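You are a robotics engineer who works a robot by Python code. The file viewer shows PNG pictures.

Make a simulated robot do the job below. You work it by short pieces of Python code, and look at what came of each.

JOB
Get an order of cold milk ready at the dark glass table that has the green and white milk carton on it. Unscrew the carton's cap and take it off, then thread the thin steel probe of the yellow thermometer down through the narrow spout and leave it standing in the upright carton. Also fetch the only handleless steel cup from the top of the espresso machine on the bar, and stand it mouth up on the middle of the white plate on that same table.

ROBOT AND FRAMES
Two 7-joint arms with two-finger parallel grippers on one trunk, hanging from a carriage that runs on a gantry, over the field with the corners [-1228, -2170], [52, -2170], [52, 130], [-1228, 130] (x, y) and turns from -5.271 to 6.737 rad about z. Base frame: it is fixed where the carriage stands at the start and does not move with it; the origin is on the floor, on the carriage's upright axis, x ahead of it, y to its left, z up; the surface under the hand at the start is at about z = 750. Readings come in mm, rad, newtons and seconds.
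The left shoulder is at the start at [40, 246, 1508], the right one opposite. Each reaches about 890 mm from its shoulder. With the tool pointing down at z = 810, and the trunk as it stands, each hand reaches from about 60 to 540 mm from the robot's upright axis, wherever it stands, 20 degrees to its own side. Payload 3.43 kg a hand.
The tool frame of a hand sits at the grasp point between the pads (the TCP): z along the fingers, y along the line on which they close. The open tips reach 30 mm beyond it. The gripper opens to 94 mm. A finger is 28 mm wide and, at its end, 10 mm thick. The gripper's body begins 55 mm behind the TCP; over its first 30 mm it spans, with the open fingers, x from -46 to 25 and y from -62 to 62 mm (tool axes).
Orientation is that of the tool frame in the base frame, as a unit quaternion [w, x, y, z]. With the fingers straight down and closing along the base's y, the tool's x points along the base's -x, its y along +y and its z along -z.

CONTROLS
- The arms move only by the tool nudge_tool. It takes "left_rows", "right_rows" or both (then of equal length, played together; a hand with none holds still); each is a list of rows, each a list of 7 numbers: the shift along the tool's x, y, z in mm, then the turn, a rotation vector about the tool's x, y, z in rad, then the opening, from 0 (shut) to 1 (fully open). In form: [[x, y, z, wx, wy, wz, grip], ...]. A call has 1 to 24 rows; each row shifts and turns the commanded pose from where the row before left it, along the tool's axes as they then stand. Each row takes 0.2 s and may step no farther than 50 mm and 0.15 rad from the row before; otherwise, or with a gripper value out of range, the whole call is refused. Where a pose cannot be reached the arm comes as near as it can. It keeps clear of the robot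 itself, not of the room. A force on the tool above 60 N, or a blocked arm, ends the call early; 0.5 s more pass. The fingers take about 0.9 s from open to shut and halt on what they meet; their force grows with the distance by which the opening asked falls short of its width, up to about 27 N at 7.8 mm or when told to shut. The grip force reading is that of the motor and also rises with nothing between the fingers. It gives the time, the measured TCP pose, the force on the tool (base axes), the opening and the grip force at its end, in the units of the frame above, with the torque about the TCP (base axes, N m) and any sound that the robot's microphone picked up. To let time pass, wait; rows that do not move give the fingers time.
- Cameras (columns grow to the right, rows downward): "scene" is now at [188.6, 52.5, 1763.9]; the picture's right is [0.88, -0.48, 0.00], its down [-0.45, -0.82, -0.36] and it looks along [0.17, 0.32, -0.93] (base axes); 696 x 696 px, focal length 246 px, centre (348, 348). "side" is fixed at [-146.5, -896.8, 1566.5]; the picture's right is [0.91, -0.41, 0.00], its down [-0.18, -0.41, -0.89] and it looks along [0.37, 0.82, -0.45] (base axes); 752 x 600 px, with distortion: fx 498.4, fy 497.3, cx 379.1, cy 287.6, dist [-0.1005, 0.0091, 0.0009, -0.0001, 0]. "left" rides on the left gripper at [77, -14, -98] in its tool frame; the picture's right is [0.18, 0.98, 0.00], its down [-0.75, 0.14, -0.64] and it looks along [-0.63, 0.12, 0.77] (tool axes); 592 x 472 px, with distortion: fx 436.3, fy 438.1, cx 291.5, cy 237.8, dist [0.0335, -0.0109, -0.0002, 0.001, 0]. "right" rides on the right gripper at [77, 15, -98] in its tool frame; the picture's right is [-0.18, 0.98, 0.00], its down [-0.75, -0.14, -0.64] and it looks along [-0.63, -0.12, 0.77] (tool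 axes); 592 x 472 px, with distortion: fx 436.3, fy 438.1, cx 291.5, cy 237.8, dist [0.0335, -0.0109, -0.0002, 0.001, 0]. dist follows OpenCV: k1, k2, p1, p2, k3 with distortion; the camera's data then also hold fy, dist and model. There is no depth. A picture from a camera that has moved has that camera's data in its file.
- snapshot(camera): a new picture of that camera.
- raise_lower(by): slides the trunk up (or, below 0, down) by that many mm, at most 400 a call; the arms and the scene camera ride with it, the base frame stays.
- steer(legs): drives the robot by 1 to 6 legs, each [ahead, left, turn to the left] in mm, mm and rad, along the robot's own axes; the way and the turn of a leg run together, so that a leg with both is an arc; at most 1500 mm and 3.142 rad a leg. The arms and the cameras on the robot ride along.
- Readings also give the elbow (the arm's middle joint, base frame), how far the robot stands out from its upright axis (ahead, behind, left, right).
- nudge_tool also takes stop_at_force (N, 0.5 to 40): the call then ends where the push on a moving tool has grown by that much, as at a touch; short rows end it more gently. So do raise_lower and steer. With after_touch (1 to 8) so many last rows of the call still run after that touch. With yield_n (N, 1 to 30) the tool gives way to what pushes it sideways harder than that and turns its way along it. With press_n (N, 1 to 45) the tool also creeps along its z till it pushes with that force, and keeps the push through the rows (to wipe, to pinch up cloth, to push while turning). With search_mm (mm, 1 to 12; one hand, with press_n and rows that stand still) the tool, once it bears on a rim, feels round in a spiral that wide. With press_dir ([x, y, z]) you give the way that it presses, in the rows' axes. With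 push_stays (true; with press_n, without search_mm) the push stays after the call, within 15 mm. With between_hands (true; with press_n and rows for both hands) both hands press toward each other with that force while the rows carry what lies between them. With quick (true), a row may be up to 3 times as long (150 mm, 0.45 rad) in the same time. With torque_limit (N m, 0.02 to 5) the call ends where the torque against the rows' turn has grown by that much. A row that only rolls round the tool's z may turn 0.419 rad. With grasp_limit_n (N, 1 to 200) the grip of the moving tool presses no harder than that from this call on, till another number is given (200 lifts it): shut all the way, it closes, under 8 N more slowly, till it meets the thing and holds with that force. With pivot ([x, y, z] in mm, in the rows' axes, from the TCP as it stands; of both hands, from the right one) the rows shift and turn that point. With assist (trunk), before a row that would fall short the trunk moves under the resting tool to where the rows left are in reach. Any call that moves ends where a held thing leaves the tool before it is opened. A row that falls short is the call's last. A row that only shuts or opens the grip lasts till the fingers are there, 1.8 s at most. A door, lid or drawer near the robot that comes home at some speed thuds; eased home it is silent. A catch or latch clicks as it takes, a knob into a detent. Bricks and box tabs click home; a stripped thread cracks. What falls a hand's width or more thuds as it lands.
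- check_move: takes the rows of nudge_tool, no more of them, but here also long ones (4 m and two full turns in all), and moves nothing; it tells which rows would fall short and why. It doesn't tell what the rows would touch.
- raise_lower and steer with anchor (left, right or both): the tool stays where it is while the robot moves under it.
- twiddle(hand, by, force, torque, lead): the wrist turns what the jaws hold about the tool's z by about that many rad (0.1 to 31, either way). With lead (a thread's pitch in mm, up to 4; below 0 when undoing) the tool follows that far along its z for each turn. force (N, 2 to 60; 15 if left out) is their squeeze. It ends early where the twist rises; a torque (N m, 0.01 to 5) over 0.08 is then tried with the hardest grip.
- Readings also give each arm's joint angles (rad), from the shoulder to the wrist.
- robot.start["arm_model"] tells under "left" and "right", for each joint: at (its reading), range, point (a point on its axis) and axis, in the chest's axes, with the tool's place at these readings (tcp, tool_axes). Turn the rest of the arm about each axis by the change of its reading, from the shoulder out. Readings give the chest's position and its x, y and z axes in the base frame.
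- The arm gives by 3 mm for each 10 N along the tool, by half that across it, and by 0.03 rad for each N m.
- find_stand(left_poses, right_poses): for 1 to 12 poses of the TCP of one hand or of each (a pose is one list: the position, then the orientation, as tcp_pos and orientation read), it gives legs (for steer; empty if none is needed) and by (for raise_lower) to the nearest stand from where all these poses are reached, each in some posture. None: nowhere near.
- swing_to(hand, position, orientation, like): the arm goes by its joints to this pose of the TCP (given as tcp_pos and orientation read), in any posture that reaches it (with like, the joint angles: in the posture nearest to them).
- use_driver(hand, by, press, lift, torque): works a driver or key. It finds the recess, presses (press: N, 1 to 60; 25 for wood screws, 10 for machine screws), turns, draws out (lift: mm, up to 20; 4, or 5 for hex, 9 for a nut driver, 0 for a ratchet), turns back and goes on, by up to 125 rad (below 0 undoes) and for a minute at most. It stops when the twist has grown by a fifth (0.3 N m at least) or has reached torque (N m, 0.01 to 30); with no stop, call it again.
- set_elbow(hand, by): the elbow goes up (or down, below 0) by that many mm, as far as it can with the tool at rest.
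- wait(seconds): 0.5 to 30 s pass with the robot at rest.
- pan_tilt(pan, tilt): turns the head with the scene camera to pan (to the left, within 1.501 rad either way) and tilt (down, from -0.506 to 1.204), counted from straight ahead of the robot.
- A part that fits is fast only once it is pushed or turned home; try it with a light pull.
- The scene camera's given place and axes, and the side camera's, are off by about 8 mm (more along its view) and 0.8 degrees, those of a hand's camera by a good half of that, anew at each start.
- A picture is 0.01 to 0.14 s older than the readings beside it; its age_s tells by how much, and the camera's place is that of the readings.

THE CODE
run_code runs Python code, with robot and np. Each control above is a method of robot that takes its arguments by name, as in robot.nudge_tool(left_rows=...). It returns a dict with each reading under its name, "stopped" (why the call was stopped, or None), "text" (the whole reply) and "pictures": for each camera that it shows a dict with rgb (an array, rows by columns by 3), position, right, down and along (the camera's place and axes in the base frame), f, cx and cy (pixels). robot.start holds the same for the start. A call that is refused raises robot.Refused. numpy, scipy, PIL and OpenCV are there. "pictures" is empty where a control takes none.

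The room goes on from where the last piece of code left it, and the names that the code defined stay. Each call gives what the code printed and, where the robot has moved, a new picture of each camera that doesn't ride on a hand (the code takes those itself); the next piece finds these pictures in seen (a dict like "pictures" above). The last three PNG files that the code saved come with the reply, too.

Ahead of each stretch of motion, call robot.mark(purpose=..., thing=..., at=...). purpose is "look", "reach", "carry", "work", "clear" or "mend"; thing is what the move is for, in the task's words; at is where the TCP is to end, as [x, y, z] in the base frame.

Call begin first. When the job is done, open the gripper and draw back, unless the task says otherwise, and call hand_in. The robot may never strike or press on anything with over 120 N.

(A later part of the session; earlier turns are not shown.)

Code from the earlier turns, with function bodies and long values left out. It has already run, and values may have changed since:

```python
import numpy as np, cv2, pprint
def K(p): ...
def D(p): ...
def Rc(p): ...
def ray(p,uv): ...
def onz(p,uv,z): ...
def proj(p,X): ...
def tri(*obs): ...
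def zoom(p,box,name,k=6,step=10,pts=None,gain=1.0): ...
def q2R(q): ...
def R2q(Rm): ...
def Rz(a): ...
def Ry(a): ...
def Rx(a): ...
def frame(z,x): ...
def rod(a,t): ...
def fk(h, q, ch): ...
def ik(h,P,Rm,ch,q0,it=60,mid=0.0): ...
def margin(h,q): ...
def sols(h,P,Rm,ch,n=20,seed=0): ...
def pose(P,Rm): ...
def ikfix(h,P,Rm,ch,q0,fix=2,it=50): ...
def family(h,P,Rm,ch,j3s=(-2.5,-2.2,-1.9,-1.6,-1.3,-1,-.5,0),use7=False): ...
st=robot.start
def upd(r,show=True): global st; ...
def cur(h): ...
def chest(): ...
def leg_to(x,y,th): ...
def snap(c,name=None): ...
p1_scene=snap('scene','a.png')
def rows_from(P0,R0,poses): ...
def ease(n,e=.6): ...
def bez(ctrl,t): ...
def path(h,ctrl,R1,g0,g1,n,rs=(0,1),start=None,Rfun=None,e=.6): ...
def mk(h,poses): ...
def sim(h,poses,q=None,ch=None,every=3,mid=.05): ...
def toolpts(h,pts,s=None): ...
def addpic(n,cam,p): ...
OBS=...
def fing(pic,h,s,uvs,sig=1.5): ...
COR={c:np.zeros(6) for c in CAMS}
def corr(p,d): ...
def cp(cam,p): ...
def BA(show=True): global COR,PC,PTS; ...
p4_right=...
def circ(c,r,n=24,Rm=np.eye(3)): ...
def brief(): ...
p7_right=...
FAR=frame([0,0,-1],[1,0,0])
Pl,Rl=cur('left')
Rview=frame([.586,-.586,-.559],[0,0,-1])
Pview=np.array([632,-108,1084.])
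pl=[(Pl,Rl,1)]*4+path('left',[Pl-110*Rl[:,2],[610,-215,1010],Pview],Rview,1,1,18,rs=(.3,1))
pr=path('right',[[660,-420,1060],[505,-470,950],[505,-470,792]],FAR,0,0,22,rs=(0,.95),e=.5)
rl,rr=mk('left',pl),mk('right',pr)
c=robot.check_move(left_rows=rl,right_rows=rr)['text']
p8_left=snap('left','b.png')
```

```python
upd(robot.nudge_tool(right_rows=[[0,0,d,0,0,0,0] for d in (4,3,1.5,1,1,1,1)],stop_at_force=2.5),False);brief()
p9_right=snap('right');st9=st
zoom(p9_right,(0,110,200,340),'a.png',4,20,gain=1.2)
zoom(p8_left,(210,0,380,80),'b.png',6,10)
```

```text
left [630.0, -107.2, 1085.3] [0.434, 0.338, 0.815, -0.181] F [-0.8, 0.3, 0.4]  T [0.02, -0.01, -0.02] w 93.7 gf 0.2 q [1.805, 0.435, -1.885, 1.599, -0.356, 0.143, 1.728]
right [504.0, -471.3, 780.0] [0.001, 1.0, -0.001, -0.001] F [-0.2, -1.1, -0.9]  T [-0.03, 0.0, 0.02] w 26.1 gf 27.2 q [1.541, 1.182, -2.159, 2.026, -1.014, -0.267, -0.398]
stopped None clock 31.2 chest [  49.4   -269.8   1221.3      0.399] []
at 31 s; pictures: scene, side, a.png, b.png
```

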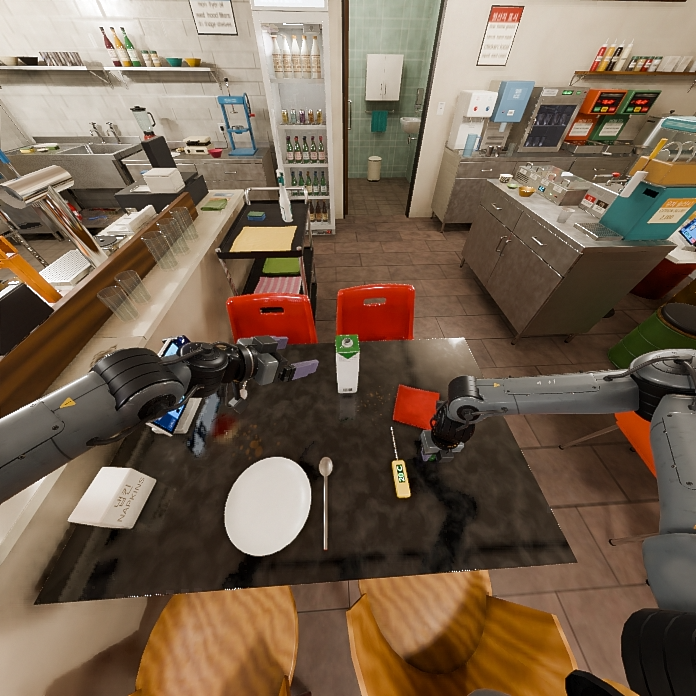

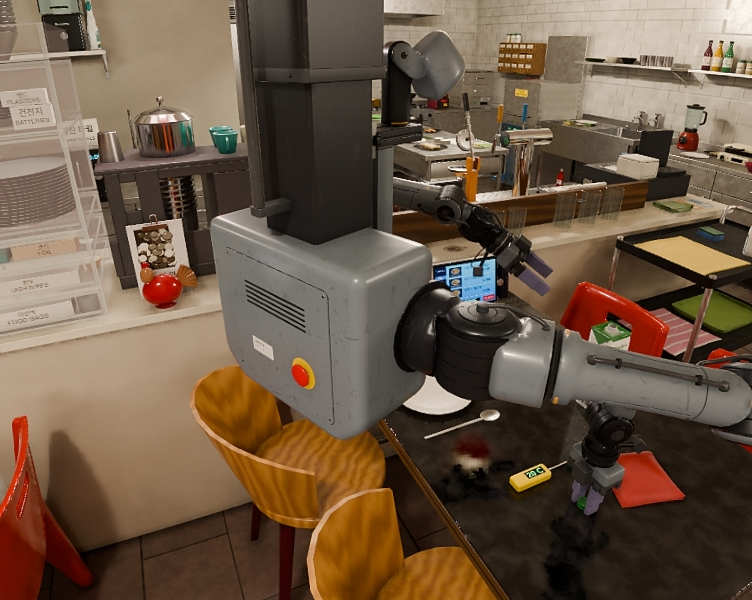

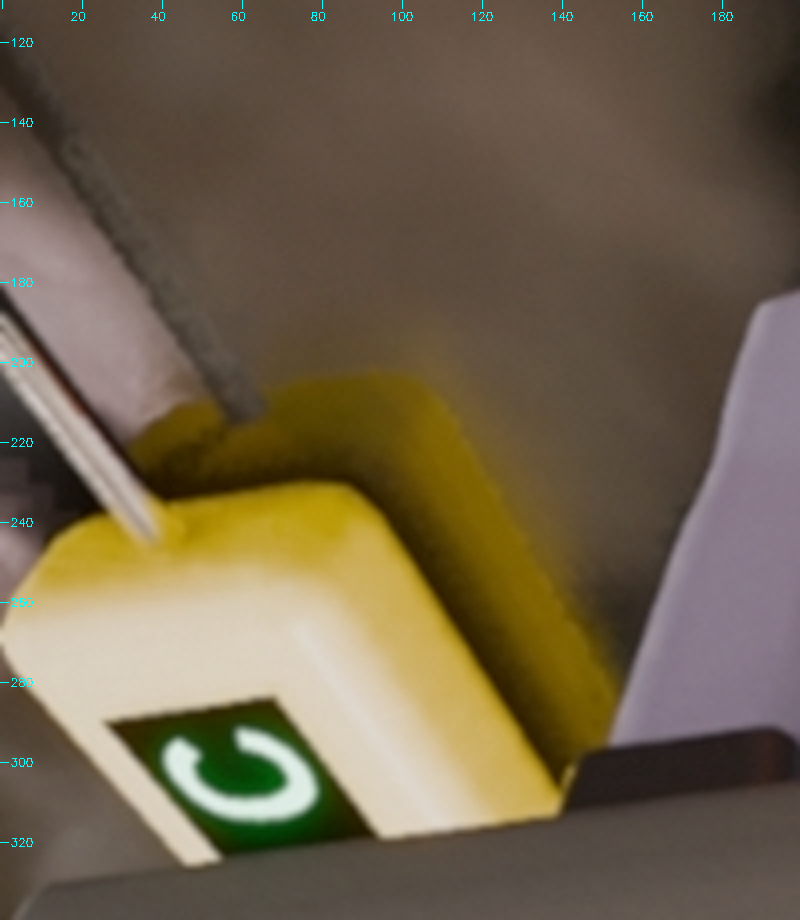

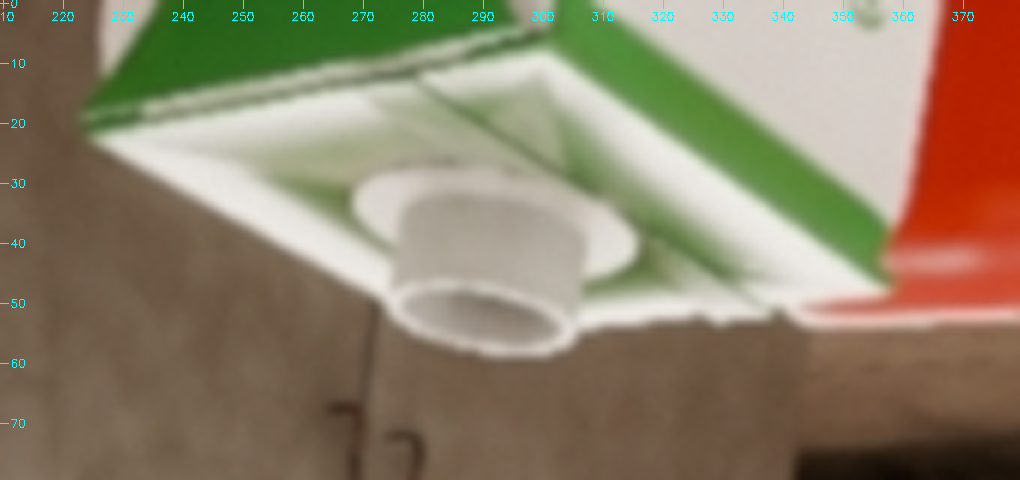

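```python
zoom(p9_right,(200,60,400,230),'a.png',4,20,gain=1.6)
upd(robot.nudge_tool(right_rows=[[0,0,d,0,0,0,0] for d in (.8,.8,.8,.8,.8)],stop_at_force=2.5),False);brief()
p10_right=snap('right');st10=st
zoom(p10_right,(200,60,400,230),'b.png',4,20,gain=1.6)
```

```text
left [630.1, -107.2, 1085.3] [0.434, 0.338, 0.815, -0.181] F [-0.5, -0.1, 0.1]  T [-0.01, 0.02, 0.02] w 93.7 gf 0.1 q [1.805, 0.435, -1.885, 1.597, -0.356, 0.143, 1.728]
right [503.9, -471.4, 779.6] [0.001, 1.0, -0.001, -0.001] F [-0.6, 0.1, 0.5]  T [-0.01, 0.01, -0.01] w 26.1 gf 27.0 q [1.539, 1.182, -2.159, 2.026, -1.014, -0.267, -0.398]
stopped stopped in row 2 (right hand): the force on the tool changed by as much as was asked; the commanded pose now lies on the row's line, as far along as the tool got clock 32.1 chest [  49.4   -269.9   1221.3      0.399] ["stopped in row 2 (right hand): the force on the tool changed by as much as was asked; the commanded pose now lies on the row's line, as far along as the tool got"]
at 32 s; pictures: scene, side, a.png, b.png
```

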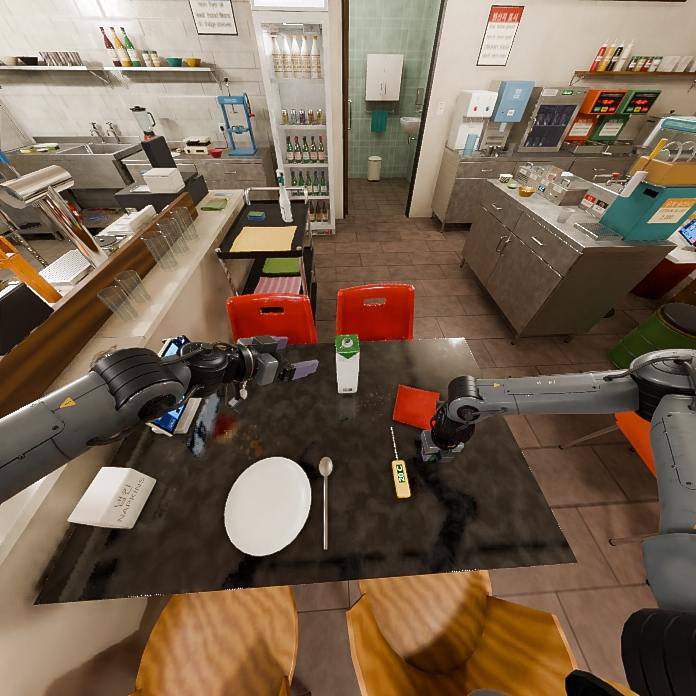

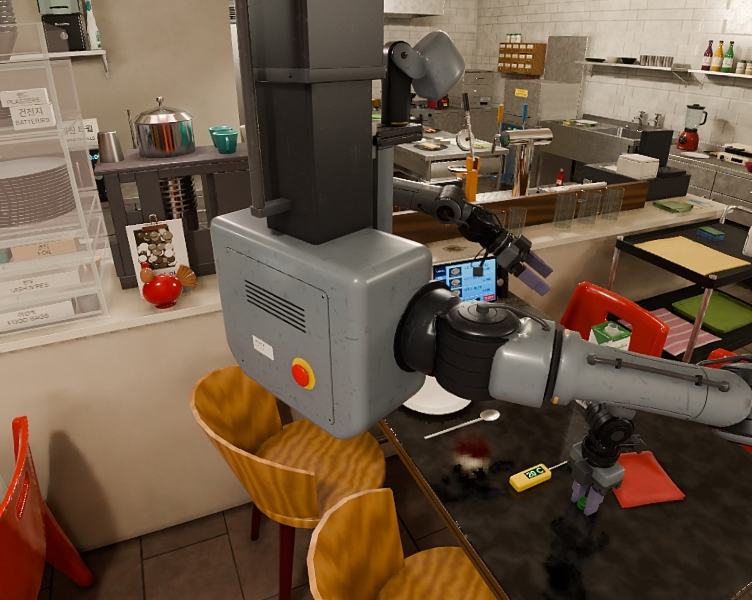

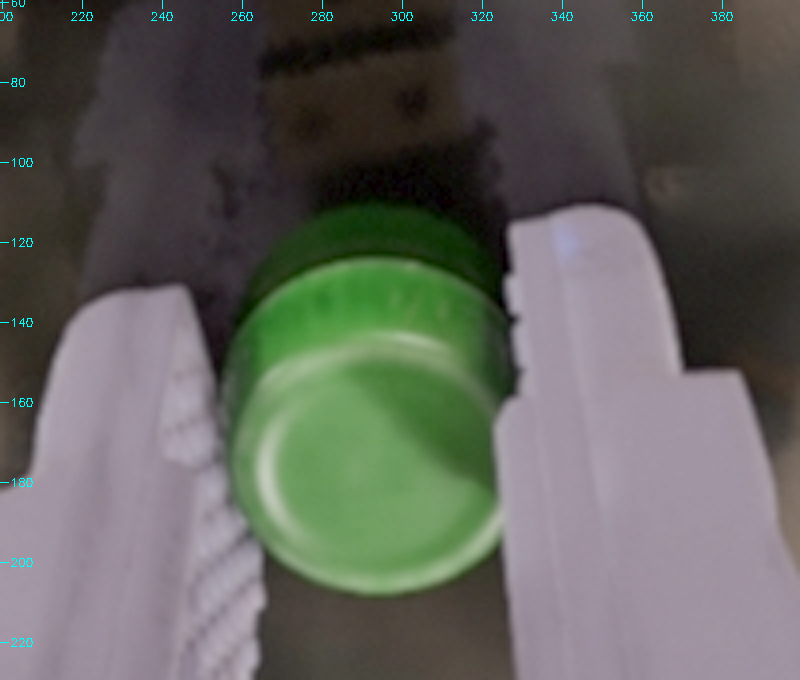

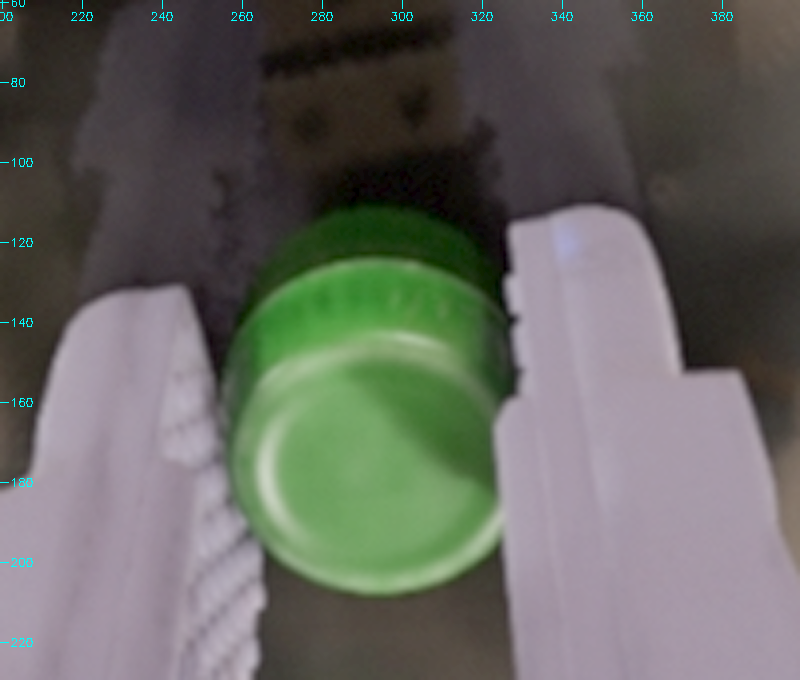

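```python
addpic('R9','right',p9_right);addpic('L8','left',p8_left);addpic('R7','right',p7_right);addpic('R4','right',p4_right)
OBS['root']['R9']=(37.5,243)
OBS['t-+'].update(L8=(301.5,7.2),R4=(378,38));OBS['t--'].update(L8=(223.3,22.3),R4=(173.5,81),R7=(195.5,130));OBS['t++'].update(L8=(358.7,48.3),R7=(400.3,72.5))
OBS['cap']['R4']=(294,175.8)
OBS['spout']={'L8':(289.8,52.3),'R7':(293.6,113.5)}
BA(False)
for k in PTS: print(k,PTS[k].round(1))
print(COR)
print([onz(PC['C2'],uv,771).round(1) for uv in [(391.3,459.5),(404,459.3),(396.7,497.5),(411.3,497)]])
TH=np.array([PTS['root'][0]-47,PTS['root'][1],783.])
P,Rm=cur('right')
robot.mark(purpose='clear',thing="the carton's cap",at=[P[0],P[1],P[2]+30])
upd(robot.nudge_tool(right_rows=[[0,0,0,0,0,0,.48]]),False)
P,Rm=cur('right')
pr=path('right',[P+[0,0,70],[TH[0]+10,TH[1]-15,860],[TH[0],TH[1],828]],FAR,.48,.66,9)
robot.mark(purpose='reach',thing="yellow thermometer",at=TH.tolist())
upd(robot.nudge_tool(right_rows=mk('right',pr)),False);brief()
p11_right=snap('right','a.png');st11=st
```

```text
cap [ 762.2 -240.1  985.3]
t-+ [ 729.9 -207.9  969.9]
t-- [ 729.9 -272.9  970.1]
t+- [ 796.9 -273.5  970.9]
t++ [ 795.3 -207.6  970.3]
b-+ [ 729.7 -207.3  749.6]
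b-- [ 730.5 -273.4  749.2]
flap [ 727.9 -240.6  939.4]
tip [ 593.  -370.7  761.2]
root [ 494.  -370.7  761.3]
disp [ 456.3 -370.5  772. ]
spout [ 762.7 -240.3  980.8]
{'side': array([  1.758,   0.48 , -16.366,  -0.004,  -0.009,  -0.007]), 'scene': array([ 1.438,  4.038, -0.284,  0.002, -0.007,  0.   ]), 'left': array([-3.096, -1.534,  6.078, -0.001,  0.002, -0.005]), 'right': array([-0.1  ,  5.389, -2.745, -0.   ,  0.011, -0.001])}
[array([ 492.6, -352. ,  771. ]), array([ 491.1, -387.8,  771. ]), array([ 399.7, -349.8,  771. ]), array([ 398.7, -387.5,  771. ])]
right 9 max step 23.8 0.0
left [630.1, -107.2, 1085.4] [0.434, 0.338, 0.815, -0.181] F [-0.2, -0.2, 0.2]  T [-0.01, 0.0, 0.01] w 93.7 gf 0.1 q [1.806, 0.435, -1.885, 1.599, -0.358, 0.143, 1.728]
right [446.9, -369.7, 828.1] [0.002, 1.0, -0.001, 0.003] F [0.0, 0.8, 0.1]  T [-0.01, -0.02, 0.03] w 62.2 gf 0.0 q [1.576, 0.922, -2.063, 2.229, -1.176, -0.291, 0.08]
stopped None clock 35.0 chest [  49.4   -269.8   1221.1      0.399] []
at 35 s; pictures: scene, side, a.png
```

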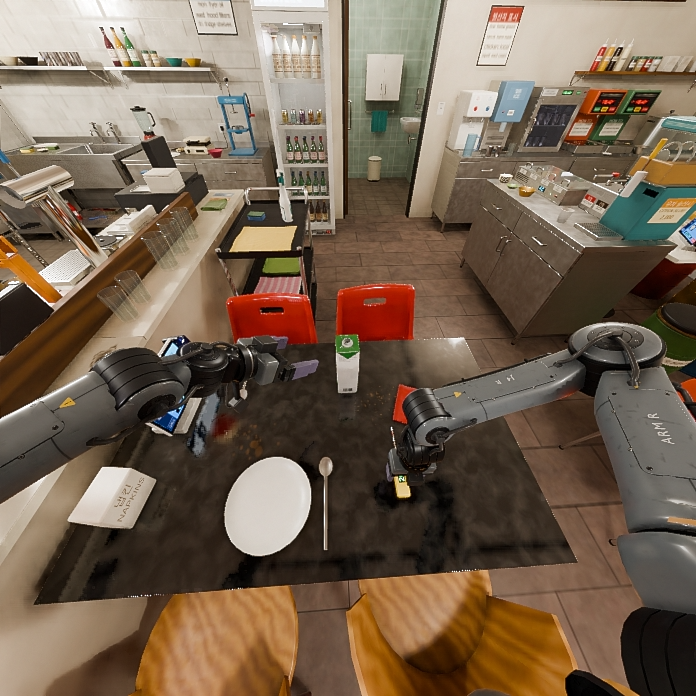

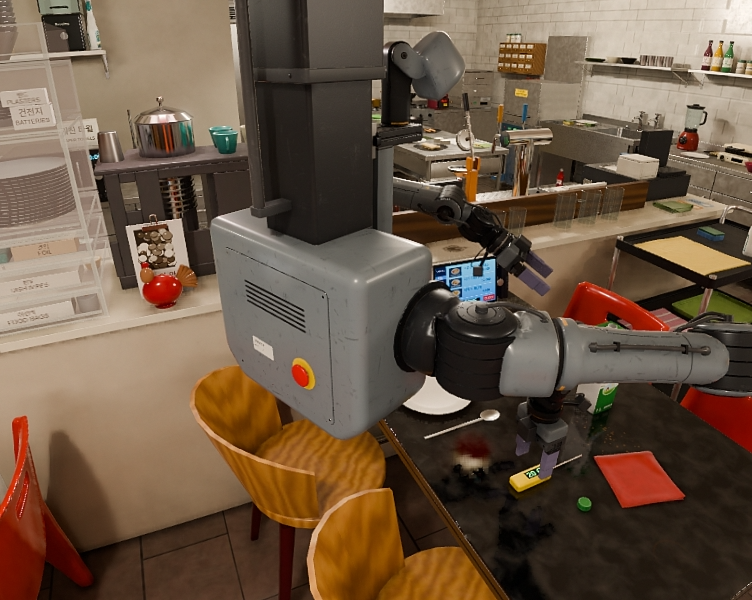

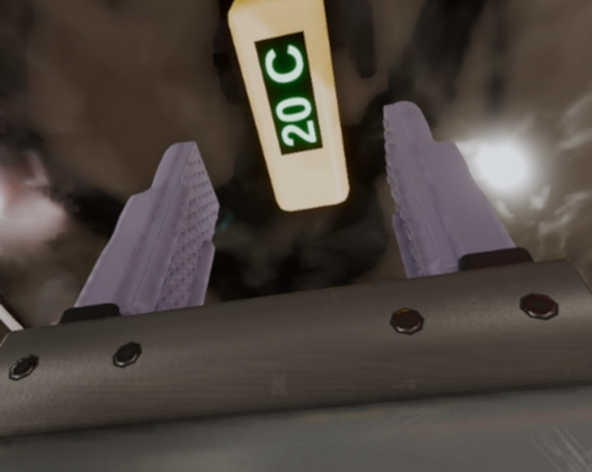

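```python
q=cp('right',p11_right)
d=[onz(q,uv,771) for uv in [(254,40.5),(303.5,31),(322.5,147.5),(281,155)]];print(np.round(d,1))
b=[onz(q,uv,768) for uv in [(228,18),(324,5),(349,195),(277,203)]];print(np.round(b,1))
yc=np.mean(d,axis=0)[1]
TH=np.array([446.5,yc,783.])
pr=path('right',[TH+[0,0,20],TH],FAR,.66,.58,5)
upd(robot.nudge_tool(right_rows=mk('right',pr)),False);brief()
if not st['stopped'] and abs(st['right_wrist_force'][2])<4:
    upd(robot.nudge_tool(right_rows=[[0,0,0,0,0,0,0]],grasp_limit_n=22),False);brief()
p12_right=snap('right','a.png');st12=st
```

```text
[[ 479.4 -360.9  771. ]
 [ 479.1 -378.3  771. ]
 [ 434.4 -378.2  771. ]
 [ 434.3 -360.9  771. ]]
[[ 487.3 -353.6  768. ]
 [ 484.9 -386.4  768. ]
 [ 407.2 -386.3  768. ]
 [ 409.1 -353.6  768. ]]
right 5 max step 11.6 0.002
left [630.0, -107.1, 1085.4] [0.434, 0.338, 0.815, -0.181] F [-0.3, -1.1, 0.0]  T [0.03, 0.01, -0.01] w 93.7 gf 0.1 q [1.806, 0.435, -1.885, 1.599, -0.358, 0.143, 1.728]
right [448.0, -369.6, 782.4] [-0.002, 1.0, 0.002, -0.003] F [0.3, -0.5, 0.1]  T [-0.03, -0.02, 0.02] w 54.2 gf 0.0 q [1.468, 0.899, -2.087, 2.131, -1.077, -0.353, -0.021]
stopped None clock 36.5 chest [  49.4   -269.7   1221.1      0.399] []
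left [630.1, -107.1, 1085.3] [0.434, 0.338, 0.815, -0.181] F [-0.3, -0.1, -0.3] [0.07, -0.16, -0.01] T [0.02, 0.01, 0.01] w 93.7 gf 0.0 q [1.806, 0.435, -1.885, 1.599, -0.356, 0.143, 1.728]
right [448.0, -369.7, 782.3] [-0.002, 1.0, 0.002, -0.003] F [0.6, 0.7, -0.3] [-0.09, 0.12, 0.09] T [0.01, 0.0, -0.02] w 33.0 gf 20.7 q [1.468, 0.899, -2.087, 2.129, -1.077, -0.353, -0.021]
stopped None clock 38.0 chest [  49.4   -269.8   1221.       0.399] []
at 38 s; pictures: scene, side, a.png
```

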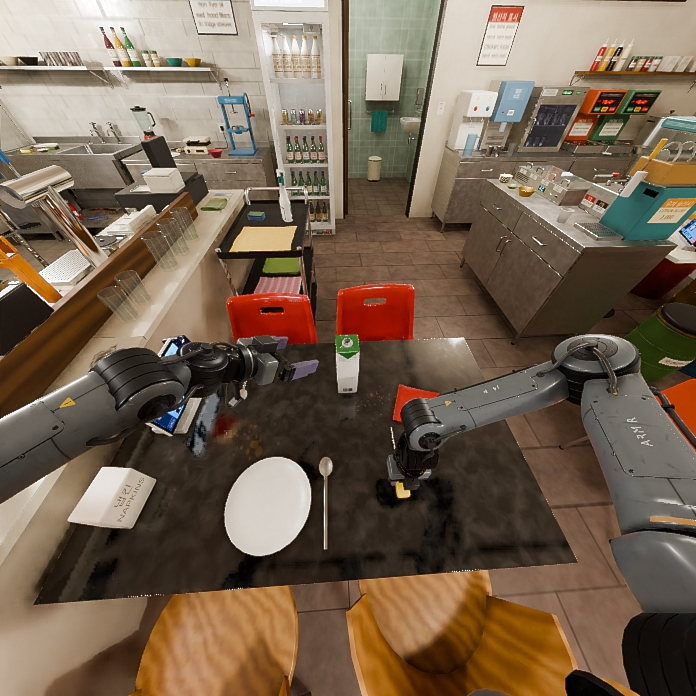

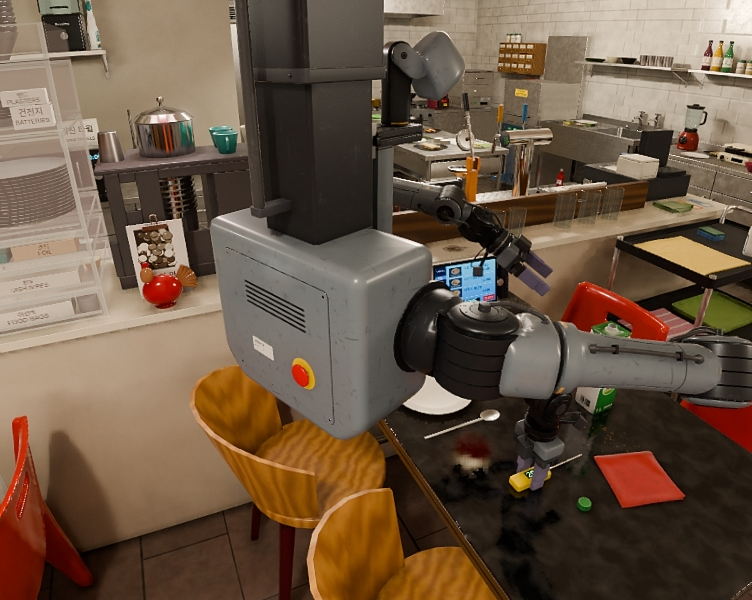

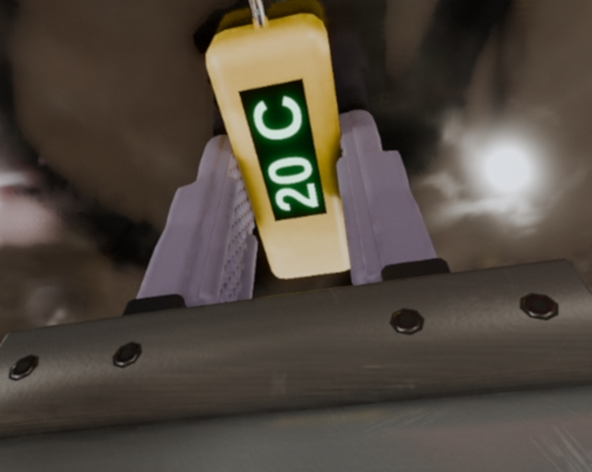

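```python
SP=np.array([762.7,-240.3,981.])
P,Rm=cur('right');TIP=Rm.T@(np.array([593,-369.8,760.5])-P);ROOT=Rm.T@(np.array([494,-369.7,760.5])-P);print(TIP,ROOT)
ph=np.radians(55);Rins=frame([np.cos(ph),np.sin(ph),0],[0,0,-1]);Pins=SP+[0,0,22]-Rins@TIP;print(Pins)
pr=path('right',[P+[0,0,170],[600,-400,1190],Pins+[-25,-25,45],Pins],Rins,0,0,24,rs=(.05,.93),e=.3)
rr=mk('right',pr);sim('right',pr,every=2)
for Pp,Rp,g in pr: print(Pp.round(),'tip',(Pp+Rp@TIP).round(),'cam',(Pp+Rp@[90,15,-98]).round(),'rear',(Pp+Rp@[-48,0,31]).round())
print(robot.check_move(right_rows=rr)['text'])
q=sim('right',pr,every=100);sim('right',[(Pins-[0,0,d],Rins,0) for d in (30,60,90,125)],q=q,every=1)
```

```text
[145.126   0.766  20.928] [46.129  0.271 21.523]
[ 751.323 -257.882 1148.126]
right 24 max step 34.0 0.135
0 [ 449. -370.  804.] [ 1.49  0.93 -2.04  2.17 -1.14 -0.33  0.01] err 0.0 0.0 elb [ 487. -628. 1189.] w [ 450. -371.  994.]
2 [ 456. -371.  853.] [ 1.55  1.07 -1.94  2.24 -1.17 -0.19  0.04] err 0.0 0.0 elb [ 466. -668. 1206.] w [ 466. -390. 1042.]
4 [ 473. -372.  911.] [ 1.62  1.24 -1.82  2.27 -1.16  0.02  0.08] err 0.0 0.0 elb [ 432. -712. 1220.] w [ 492. -420. 1094.]
6 [ 500. -371.  972.] [ 1.67  1.36 -1.7   2.23 -1.14  0.24  0.15] err 0.0 0.0 elb [ 401. -741. 1227.] w [ 523. -452. 1142.]
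8 [ 534. -367. 1030.] [ 1.7   1.43 -1.61  2.15 -1.08  0.42  0.28] err 0.0 0.0 elb [ 383. -755. 1230.] w [ 555. -479. 1182.]
10 [ 573. -359. 1081.] [ 1.69  1.45 -1.54  2.06 -0.95  0.53  0.46] err 0.0 0.0 elb [ 376. -760. 1230.] w [ 585. -498. 1210.]
12 [ 614. -345. 1122.] [ 1.65  1.45 -1.5   1.98 -0.76  0.56  0.69] err 0.0 0.0 elb [ 376. -760. 1229.] w [ 610. -506. 1223.]
14 [ 653. -327. 1149.] [ 1.58  1.43 -1.47  1.93 -0.53  0.5   0.93] err 0.0 0.0 elb [ 382. -756. 1225.] w [ 627. -501. 1222.]
16 [ 688. -308. 1164.] [ 1.49  1.39 -1.45  1.91 -0.31  0.37  1.15] err 0.0 0.0 elb [ 393. -748. 1218.] w [ 637. -485. 1210.]
18 [ 716. -289. 1167.] [ 1.4   1.34 -1.44  1.9  -0.12  0.19  1.31] err 0.0 0.0 elb [ 406. -737. 1207.] w [ 639. -461. 1191.]
20 [ 735. -273. 1163.] [ 1.31  1.28 -1.42  1.9   0.04  0.    1.41] err 0.0 0.0 elb [ 419. -724. 1193.] w [ 635. -434. 1168.]
22 [ 748. -261. 1153.] [ 1.27  1.23 -1.41  1.87  0.1  -0.07  1.44] err 0.0 0.0 elb [ 430. -711. 1183.] w [ 639. -417. 1153.]
23 [ 751. -258. 1148.] [ 1.25  1.21 -1.4   1.85  0.11 -0.07  1.43] err 0.0 0.0 elb [ 433. -707. 1179.] w [ 642. -414. 1148.]
[ 449. -370.  804.] tip [ 594. -370.  782.] cam [ 539. -385.  901.] rear [ 401. -370.  773.]
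[ 452. -370.  827.] tip [ 596. -374.  803.] cam [ 543. -390.  923.] rear [ 403. -368.  797.]
[ 456. -371.  853.] tip [ 600. -382.  824.] cam [ 550. -403.  944.] rear [ 407. -364.  826.]
[ 464. -371.  882.] tip [ 605. -391.  846.] cam [ 557. -417.  966.] rear [ 414. -359.  856.]
[ 473. -372.  911.] tip [ 611. -399.  868.] cam [ 566. -431.  988.] rear [ 424. -354.  889.]
[ 485. -372.  941.] tip [ 619. -406.  890.] cam [ 576. -444. 1009.] rear [ 437. -348.  923.]
[ 500. -371.  972.] tip [ 627. -411.  912.] cam [ 586. -455. 1029.] rear [ 453. -342.  957.]
[ 516. -370. 1001.] tip [ 637. -415.  932.] cam [ 597. -465. 1048.] rear [ 471. -336.  992.]
[ 534. -367. 1030.] tip [ 648. -416.  952.] cam [ 608. -473. 1064.] rear [ 492. -329. 1025.]
[ 553. -364. 1057.] tip [ 659. -415.  969.] cam [ 619. -478. 1078.] rear [ 514. -321. 1058.]
[ 573. -359. 1081.] tip [ 670. -411.  984.] cam [ 629. -480. 1089.] rear [ 538. -314. 1088.]
[ 594. -352. 1103.] tip [ 681. -404.  997.] cam [ 639. -478. 1098.] rear [ 564. -305. 1115.]
[ 614. -345. 1122.] tip [ 692. -394. 1008.] cam [ 647. -473. 1103.] rear [ 589. -297. 1139.]
[ 634. -337. 1137.] tip [ 702. -382. 1016.] cam [ 655. -465. 1106.] rear [ 614. -288. 1160.]
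[ 653. -327. 1149.] tip [ 712. -367. 1021.] cam [ 661. -454. 1106.] rear [ 639. -279. 1177.]
[ 671. -318. 1158.] tip [ 721. -351. 1024.] cam [ 666. -440. 1104.] rear [ 663. -271. 1191.]
[ 688. -308. 1164.] tip [ 729. -333. 1025.] cam [ 670. -424. 1101.] rear [ 684. -264. 1200.]
[ 703. -298. 1167.] tip [ 736. -315. 1025.] cam [ 673. -407. 1095.] rear [ 704. -257. 1207.]
[ 716. -289. 1167.] tip [ 742. -297. 1023.] cam [ 674. -389. 1089.] rear [ 722. -251. 1210.]
[ 727. -280. 1166.] tip [ 747. -279. 1020.] cam [ 674. -371. 1082.] rear [ 737. -247. 1211.]
[ 735. -273. 1163.] tip [ 750. -262. 1017.] cam [ 674. -353. 1075.] rear [ 750. -244. 1210.]
[ 742. -266. 1158.] tip [ 754. -249. 1013.] cam [ 674. -338. 1068.] rear [ 760. -241. 1206.]
[ 748. -261. 1153.] tip [ 759. -244. 1008.] cam [ 679. -333. 1063.] rear [ 765. -236. 1201.]
[ 751. -258. 1148.] tip [ 763. -240. 1003.] cam [ 683. -330. 1058.] rear [ 769. -232. 1196.]
every row is in reach
0 [ 449. -370.  804.] [ 1.49  0.93 -2.04  2.17 -1.14 -0.33  0.01] err 0.0 0.0 elb [ 487. -628. 1189.] w [ 450. -371.  994.]
23 [ 751. -258. 1148.] [ 1.25  1.21 -1.4   1.85  0.11 -0.07  1.43] err 0.0 0.0 elb [ 433. -707. 1179.] w [ 642. -414. 1148.]
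0 [ 751. -258. 1118.] [ 1.19  1.19 -1.42  1.83  0.17 -0.05  1.39] err 0.0 0.0 elb [ 433. -704. 1169.] w [ 642. -414. 1118.]
1 [ 751. -258. 1088.] [ 1.14  1.17 -1.44  1.8   0.23 -0.03  1.35] err 0.0 0.0 elb [ 434. -700. 1157.] w [ 642. -414. 1088.]
2 [ 751. -258. 1058.] [ 1.08  1.14 -1.45  1.76  0.29 -0.    1.32] err 0.0 0.0 elb [ 435. -695. 1145.] w [ 642. -414. 1058.]
3 [ 751. -258. 1023.] [ 1.02  1.11 -1.46  1.7   0.36  0.03  1.28] err 0.0 0.0 elb [ 437. -687. 1130.] w [ 642. -414. 1023.]
at 38 s; pictures: scene, side
```

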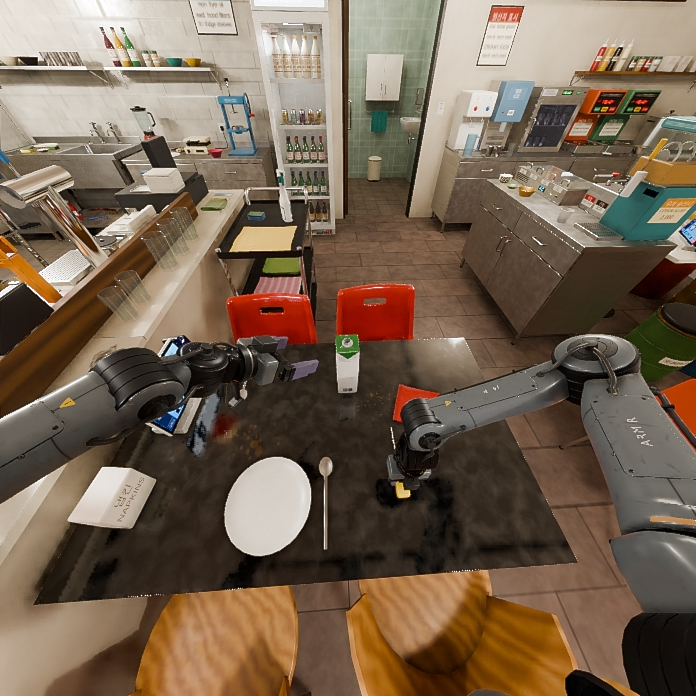

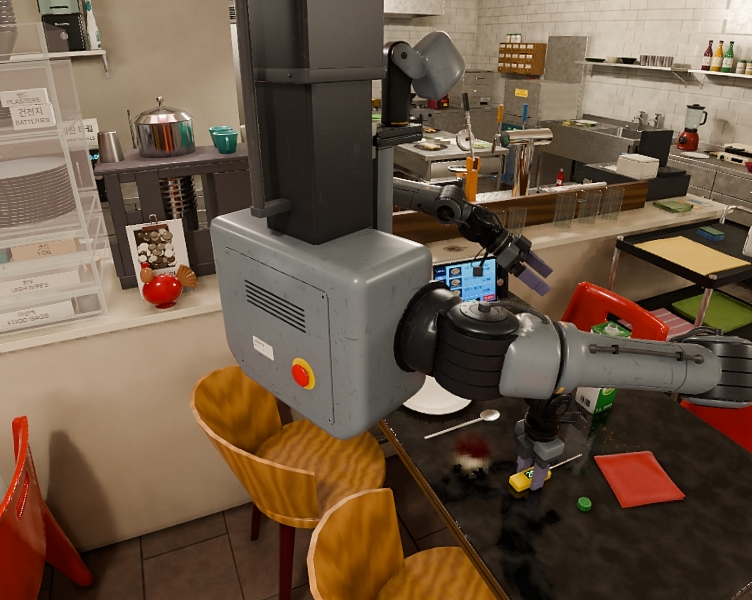

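```python
robot.mark(purpose='carry',thing="yellow thermometer",at=(Pins-[0,0,121]).tolist())
upd(robot.nudge_tool(right_rows=rr),False);brief()
p13_right=snap('right','a.png');p13_left=snap('left');p13_scene=snap('scene');st13=st
tp=toolpts('right',[TIP,ROOT]);print(tp)
zoom(p13_left,(180,0,380,330),'b.png',3,20,proj(cp('left',p13_left),np.r_[tp,[SP]]))
zoom(p13_scene,(315,260,395,365),'c.png',9,10,proj(cp('scene',p13_scene),np.r_[tp,[SP]]))
```

```text
left [630.0, -107.1, 1085.3] [0.434, 0.338, 0.815, -0.181] F [-0.2, -0.1, 0.0]  T [-0.03, 0.0, 0.03] w 93.7 gf 0.1 q [1.806, 0.435, -1.885, 1.599, -0.358, 0.143, 1.728]
right [749.2, -257.7, 1149.5] [0.627, -0.329, 0.626, 0.327] F [0.3, -0.2, -0.3]  T [-0.03, 0.02, -0.02] w 33.0 gf 20.4 q [1.492, 1.213, -1.703, 1.857, 0.197, -0.077, 1.482]
stopped None clock 43.2 chest [  49.3   -269.8   1221.       0.399] []
[[ 760.866 -240.333 1004.371]
 [ 761.358 -239.943 1103.369]]
at 43 s; pictures: scene, side, a.png, b.png, c.png
```

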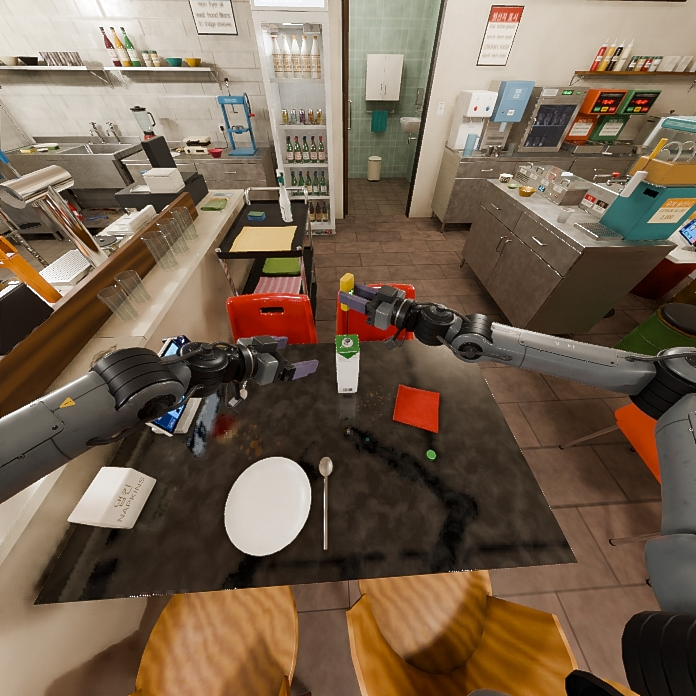

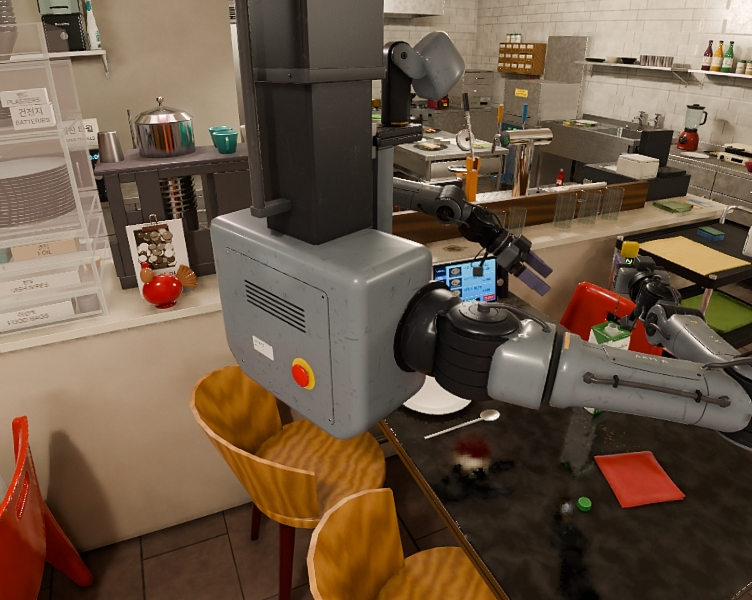

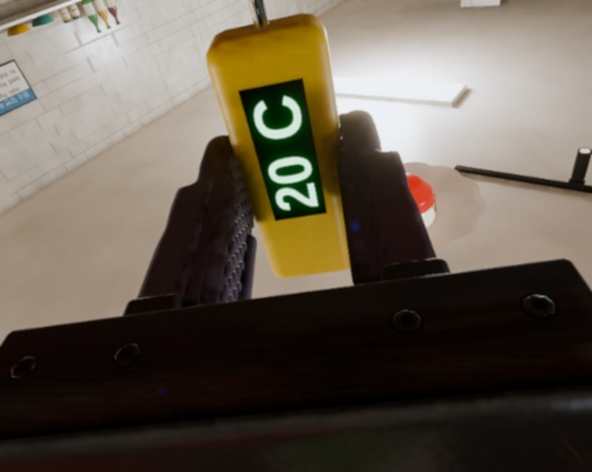

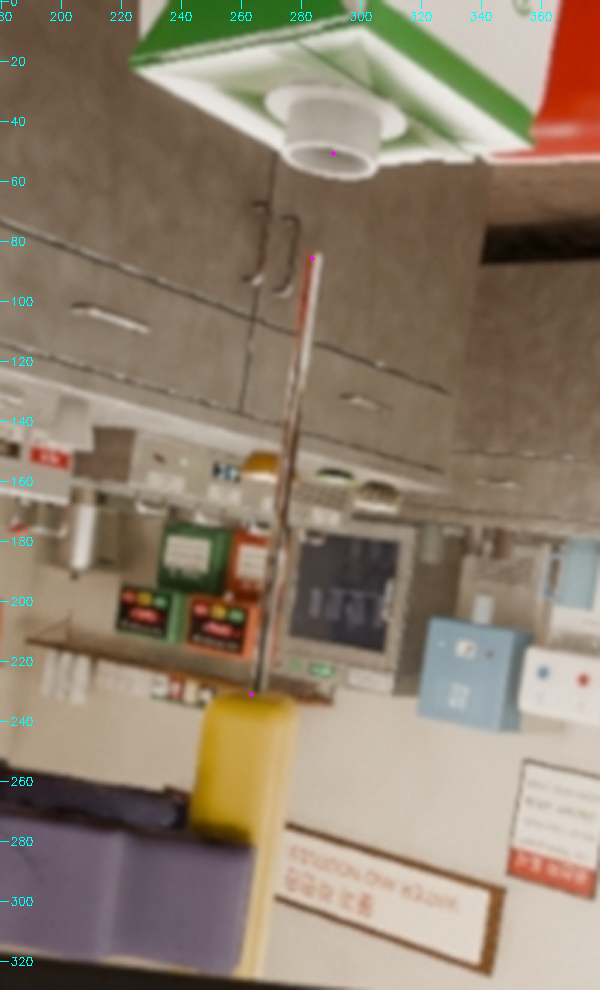

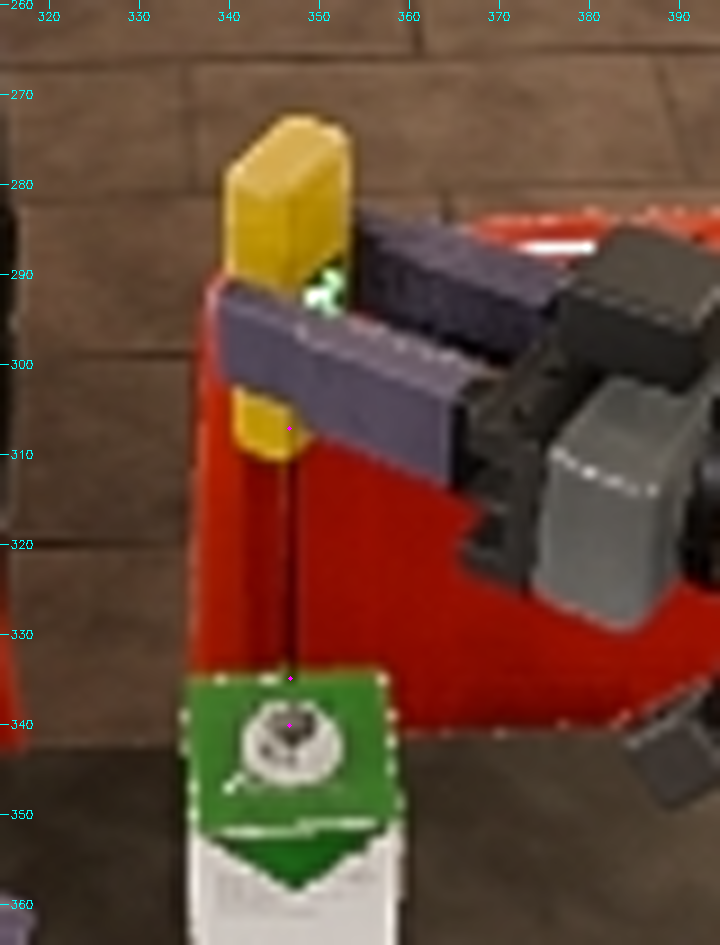

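```python
P,Rm=cur('right')
steps=[10]*11+[4,2]+[1]*9
rr=[list(Rm.T@np.array([.5*(i<2),-.25*(i<2),-d]))+[0,0,0,0] for i,d in enumerate(steps)]
robot.mark(purpose='work',thing="thread the thermometer's probe through the spout",at=(P-[0,0,121]).tolist())
upd(robot.nudge_tool(right_rows=[[float(v) for v in r] for r in rr],stop_at_force=2.5),False);brief()
p14_right=snap('right','a.png');p14_left=snap('left');st14=st
zoom(p14_left,(180,0,380,220),'b.png',4,20)
```

```text
left [630.1, -107.2, 1085.3] [0.434, 0.338, 0.815, -0.181] F [0.3, -0.8, 0.8]  T [0.0, -0.03, -0.02] w 93.7 gf 0.1 q [1.803, 0.435, -1.887, 1.597, -0.356, 0.141, 1.726]
right [750.5, -258.4, 1028.4] [0.628, -0.329, 0.626, 0.325] F [-1.1, -0.3, 0.7]  T [0.02, 0.06, -0.01] w 33.0 gf 20.5 q [1.281, 1.105, -1.812, 1.703, 0.485, -0.005, 1.374]
stopped stopped in row 21 (right hand): the force on the tool changed by as much as was asked; the commanded pose now lies on the row's line, as far along as the tool got clock 50.2 chest [  49.4   -270.2   1221.       0.399] ["stopped in row 21 (right hand): the force on the tool changed by as much as was asked; the commanded pose now lies on the row's line, as far along as the tool got"]
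at 50 s; pictures: scene, side, a.png, b.png
```

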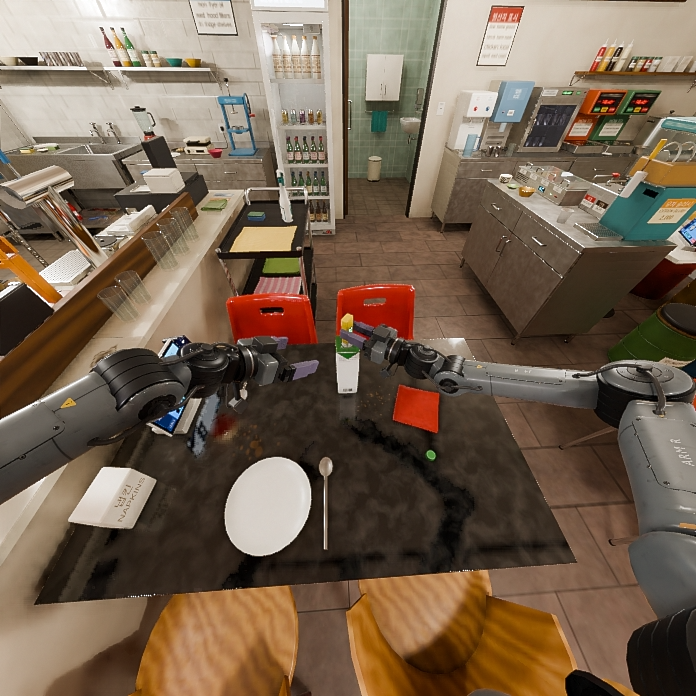

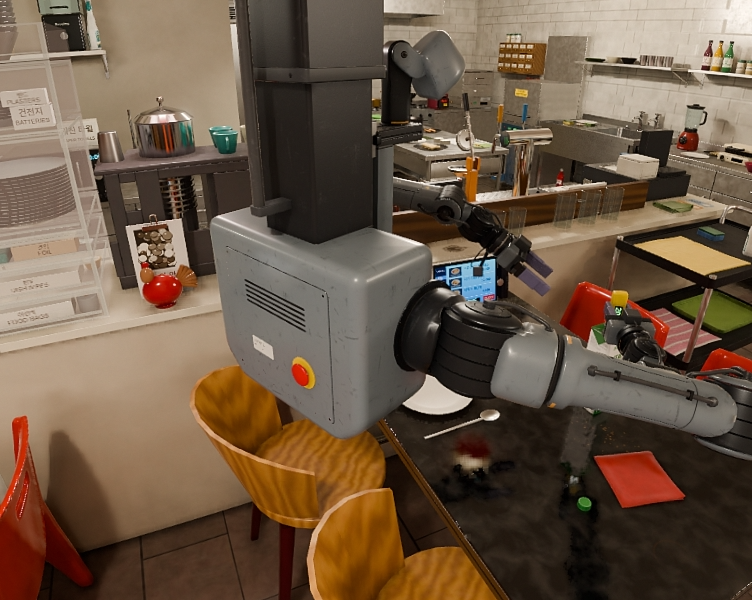

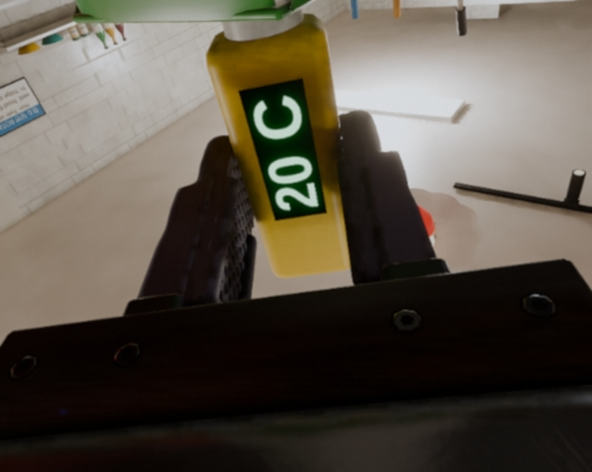

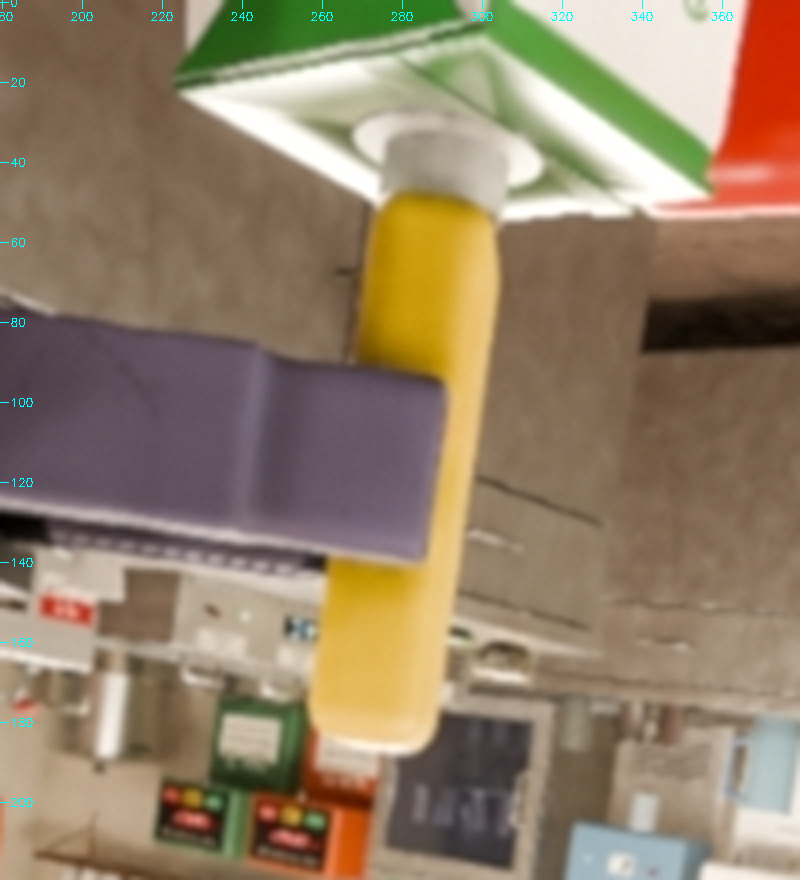

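```python
P,Rm=cur('right')
robot.mark(purpose='clear',thing="yellow thermometer",at=(P-100*Rm[:,2]).tolist())
upd(robot.nudge_tool(right_rows=[[0,0,0,0,0,0,.42],[0,0,0,0,0,0,.7]]),False);brief()
p15_right=snap('right','a.png');p15_left=snap('left');st15=st
zoom(p15_left,(180,0,380,220),'b.png',4,20)
zoom(p1_scene,(0,0,260,320),'c.png',3,20)
```

```text
left [630.1, -107.2, 1085.3] [0.434, 0.338, 0.815, -0.181] F [-0.6, 0.2, 1.0] [-0.02, -0.04, 0.38] T [-0.01, -0.02, -0.03] w 93.7 gf 0.1 q [1.803, 0.435, -1.887, 1.597, -0.356, 0.141, 1.726]
right [750.4, -258.5, 1028.1] [0.627, -0.328, 0.627, 0.327] F [-0.4, -0.1, 0.7] [-0.12, -0.2, -0.07] T [0.02, -0.02, 0.02] w 66.3 gf 0.1 q [1.279, 1.105, -1.812, 1.703, 0.485, -0.005, 1.375]
stopped None clock 51.7 chest [  49.3   -270.2   1221.       0.399] []
at 52 s; pictures: scene, side, a.png, b.png, c.png
```

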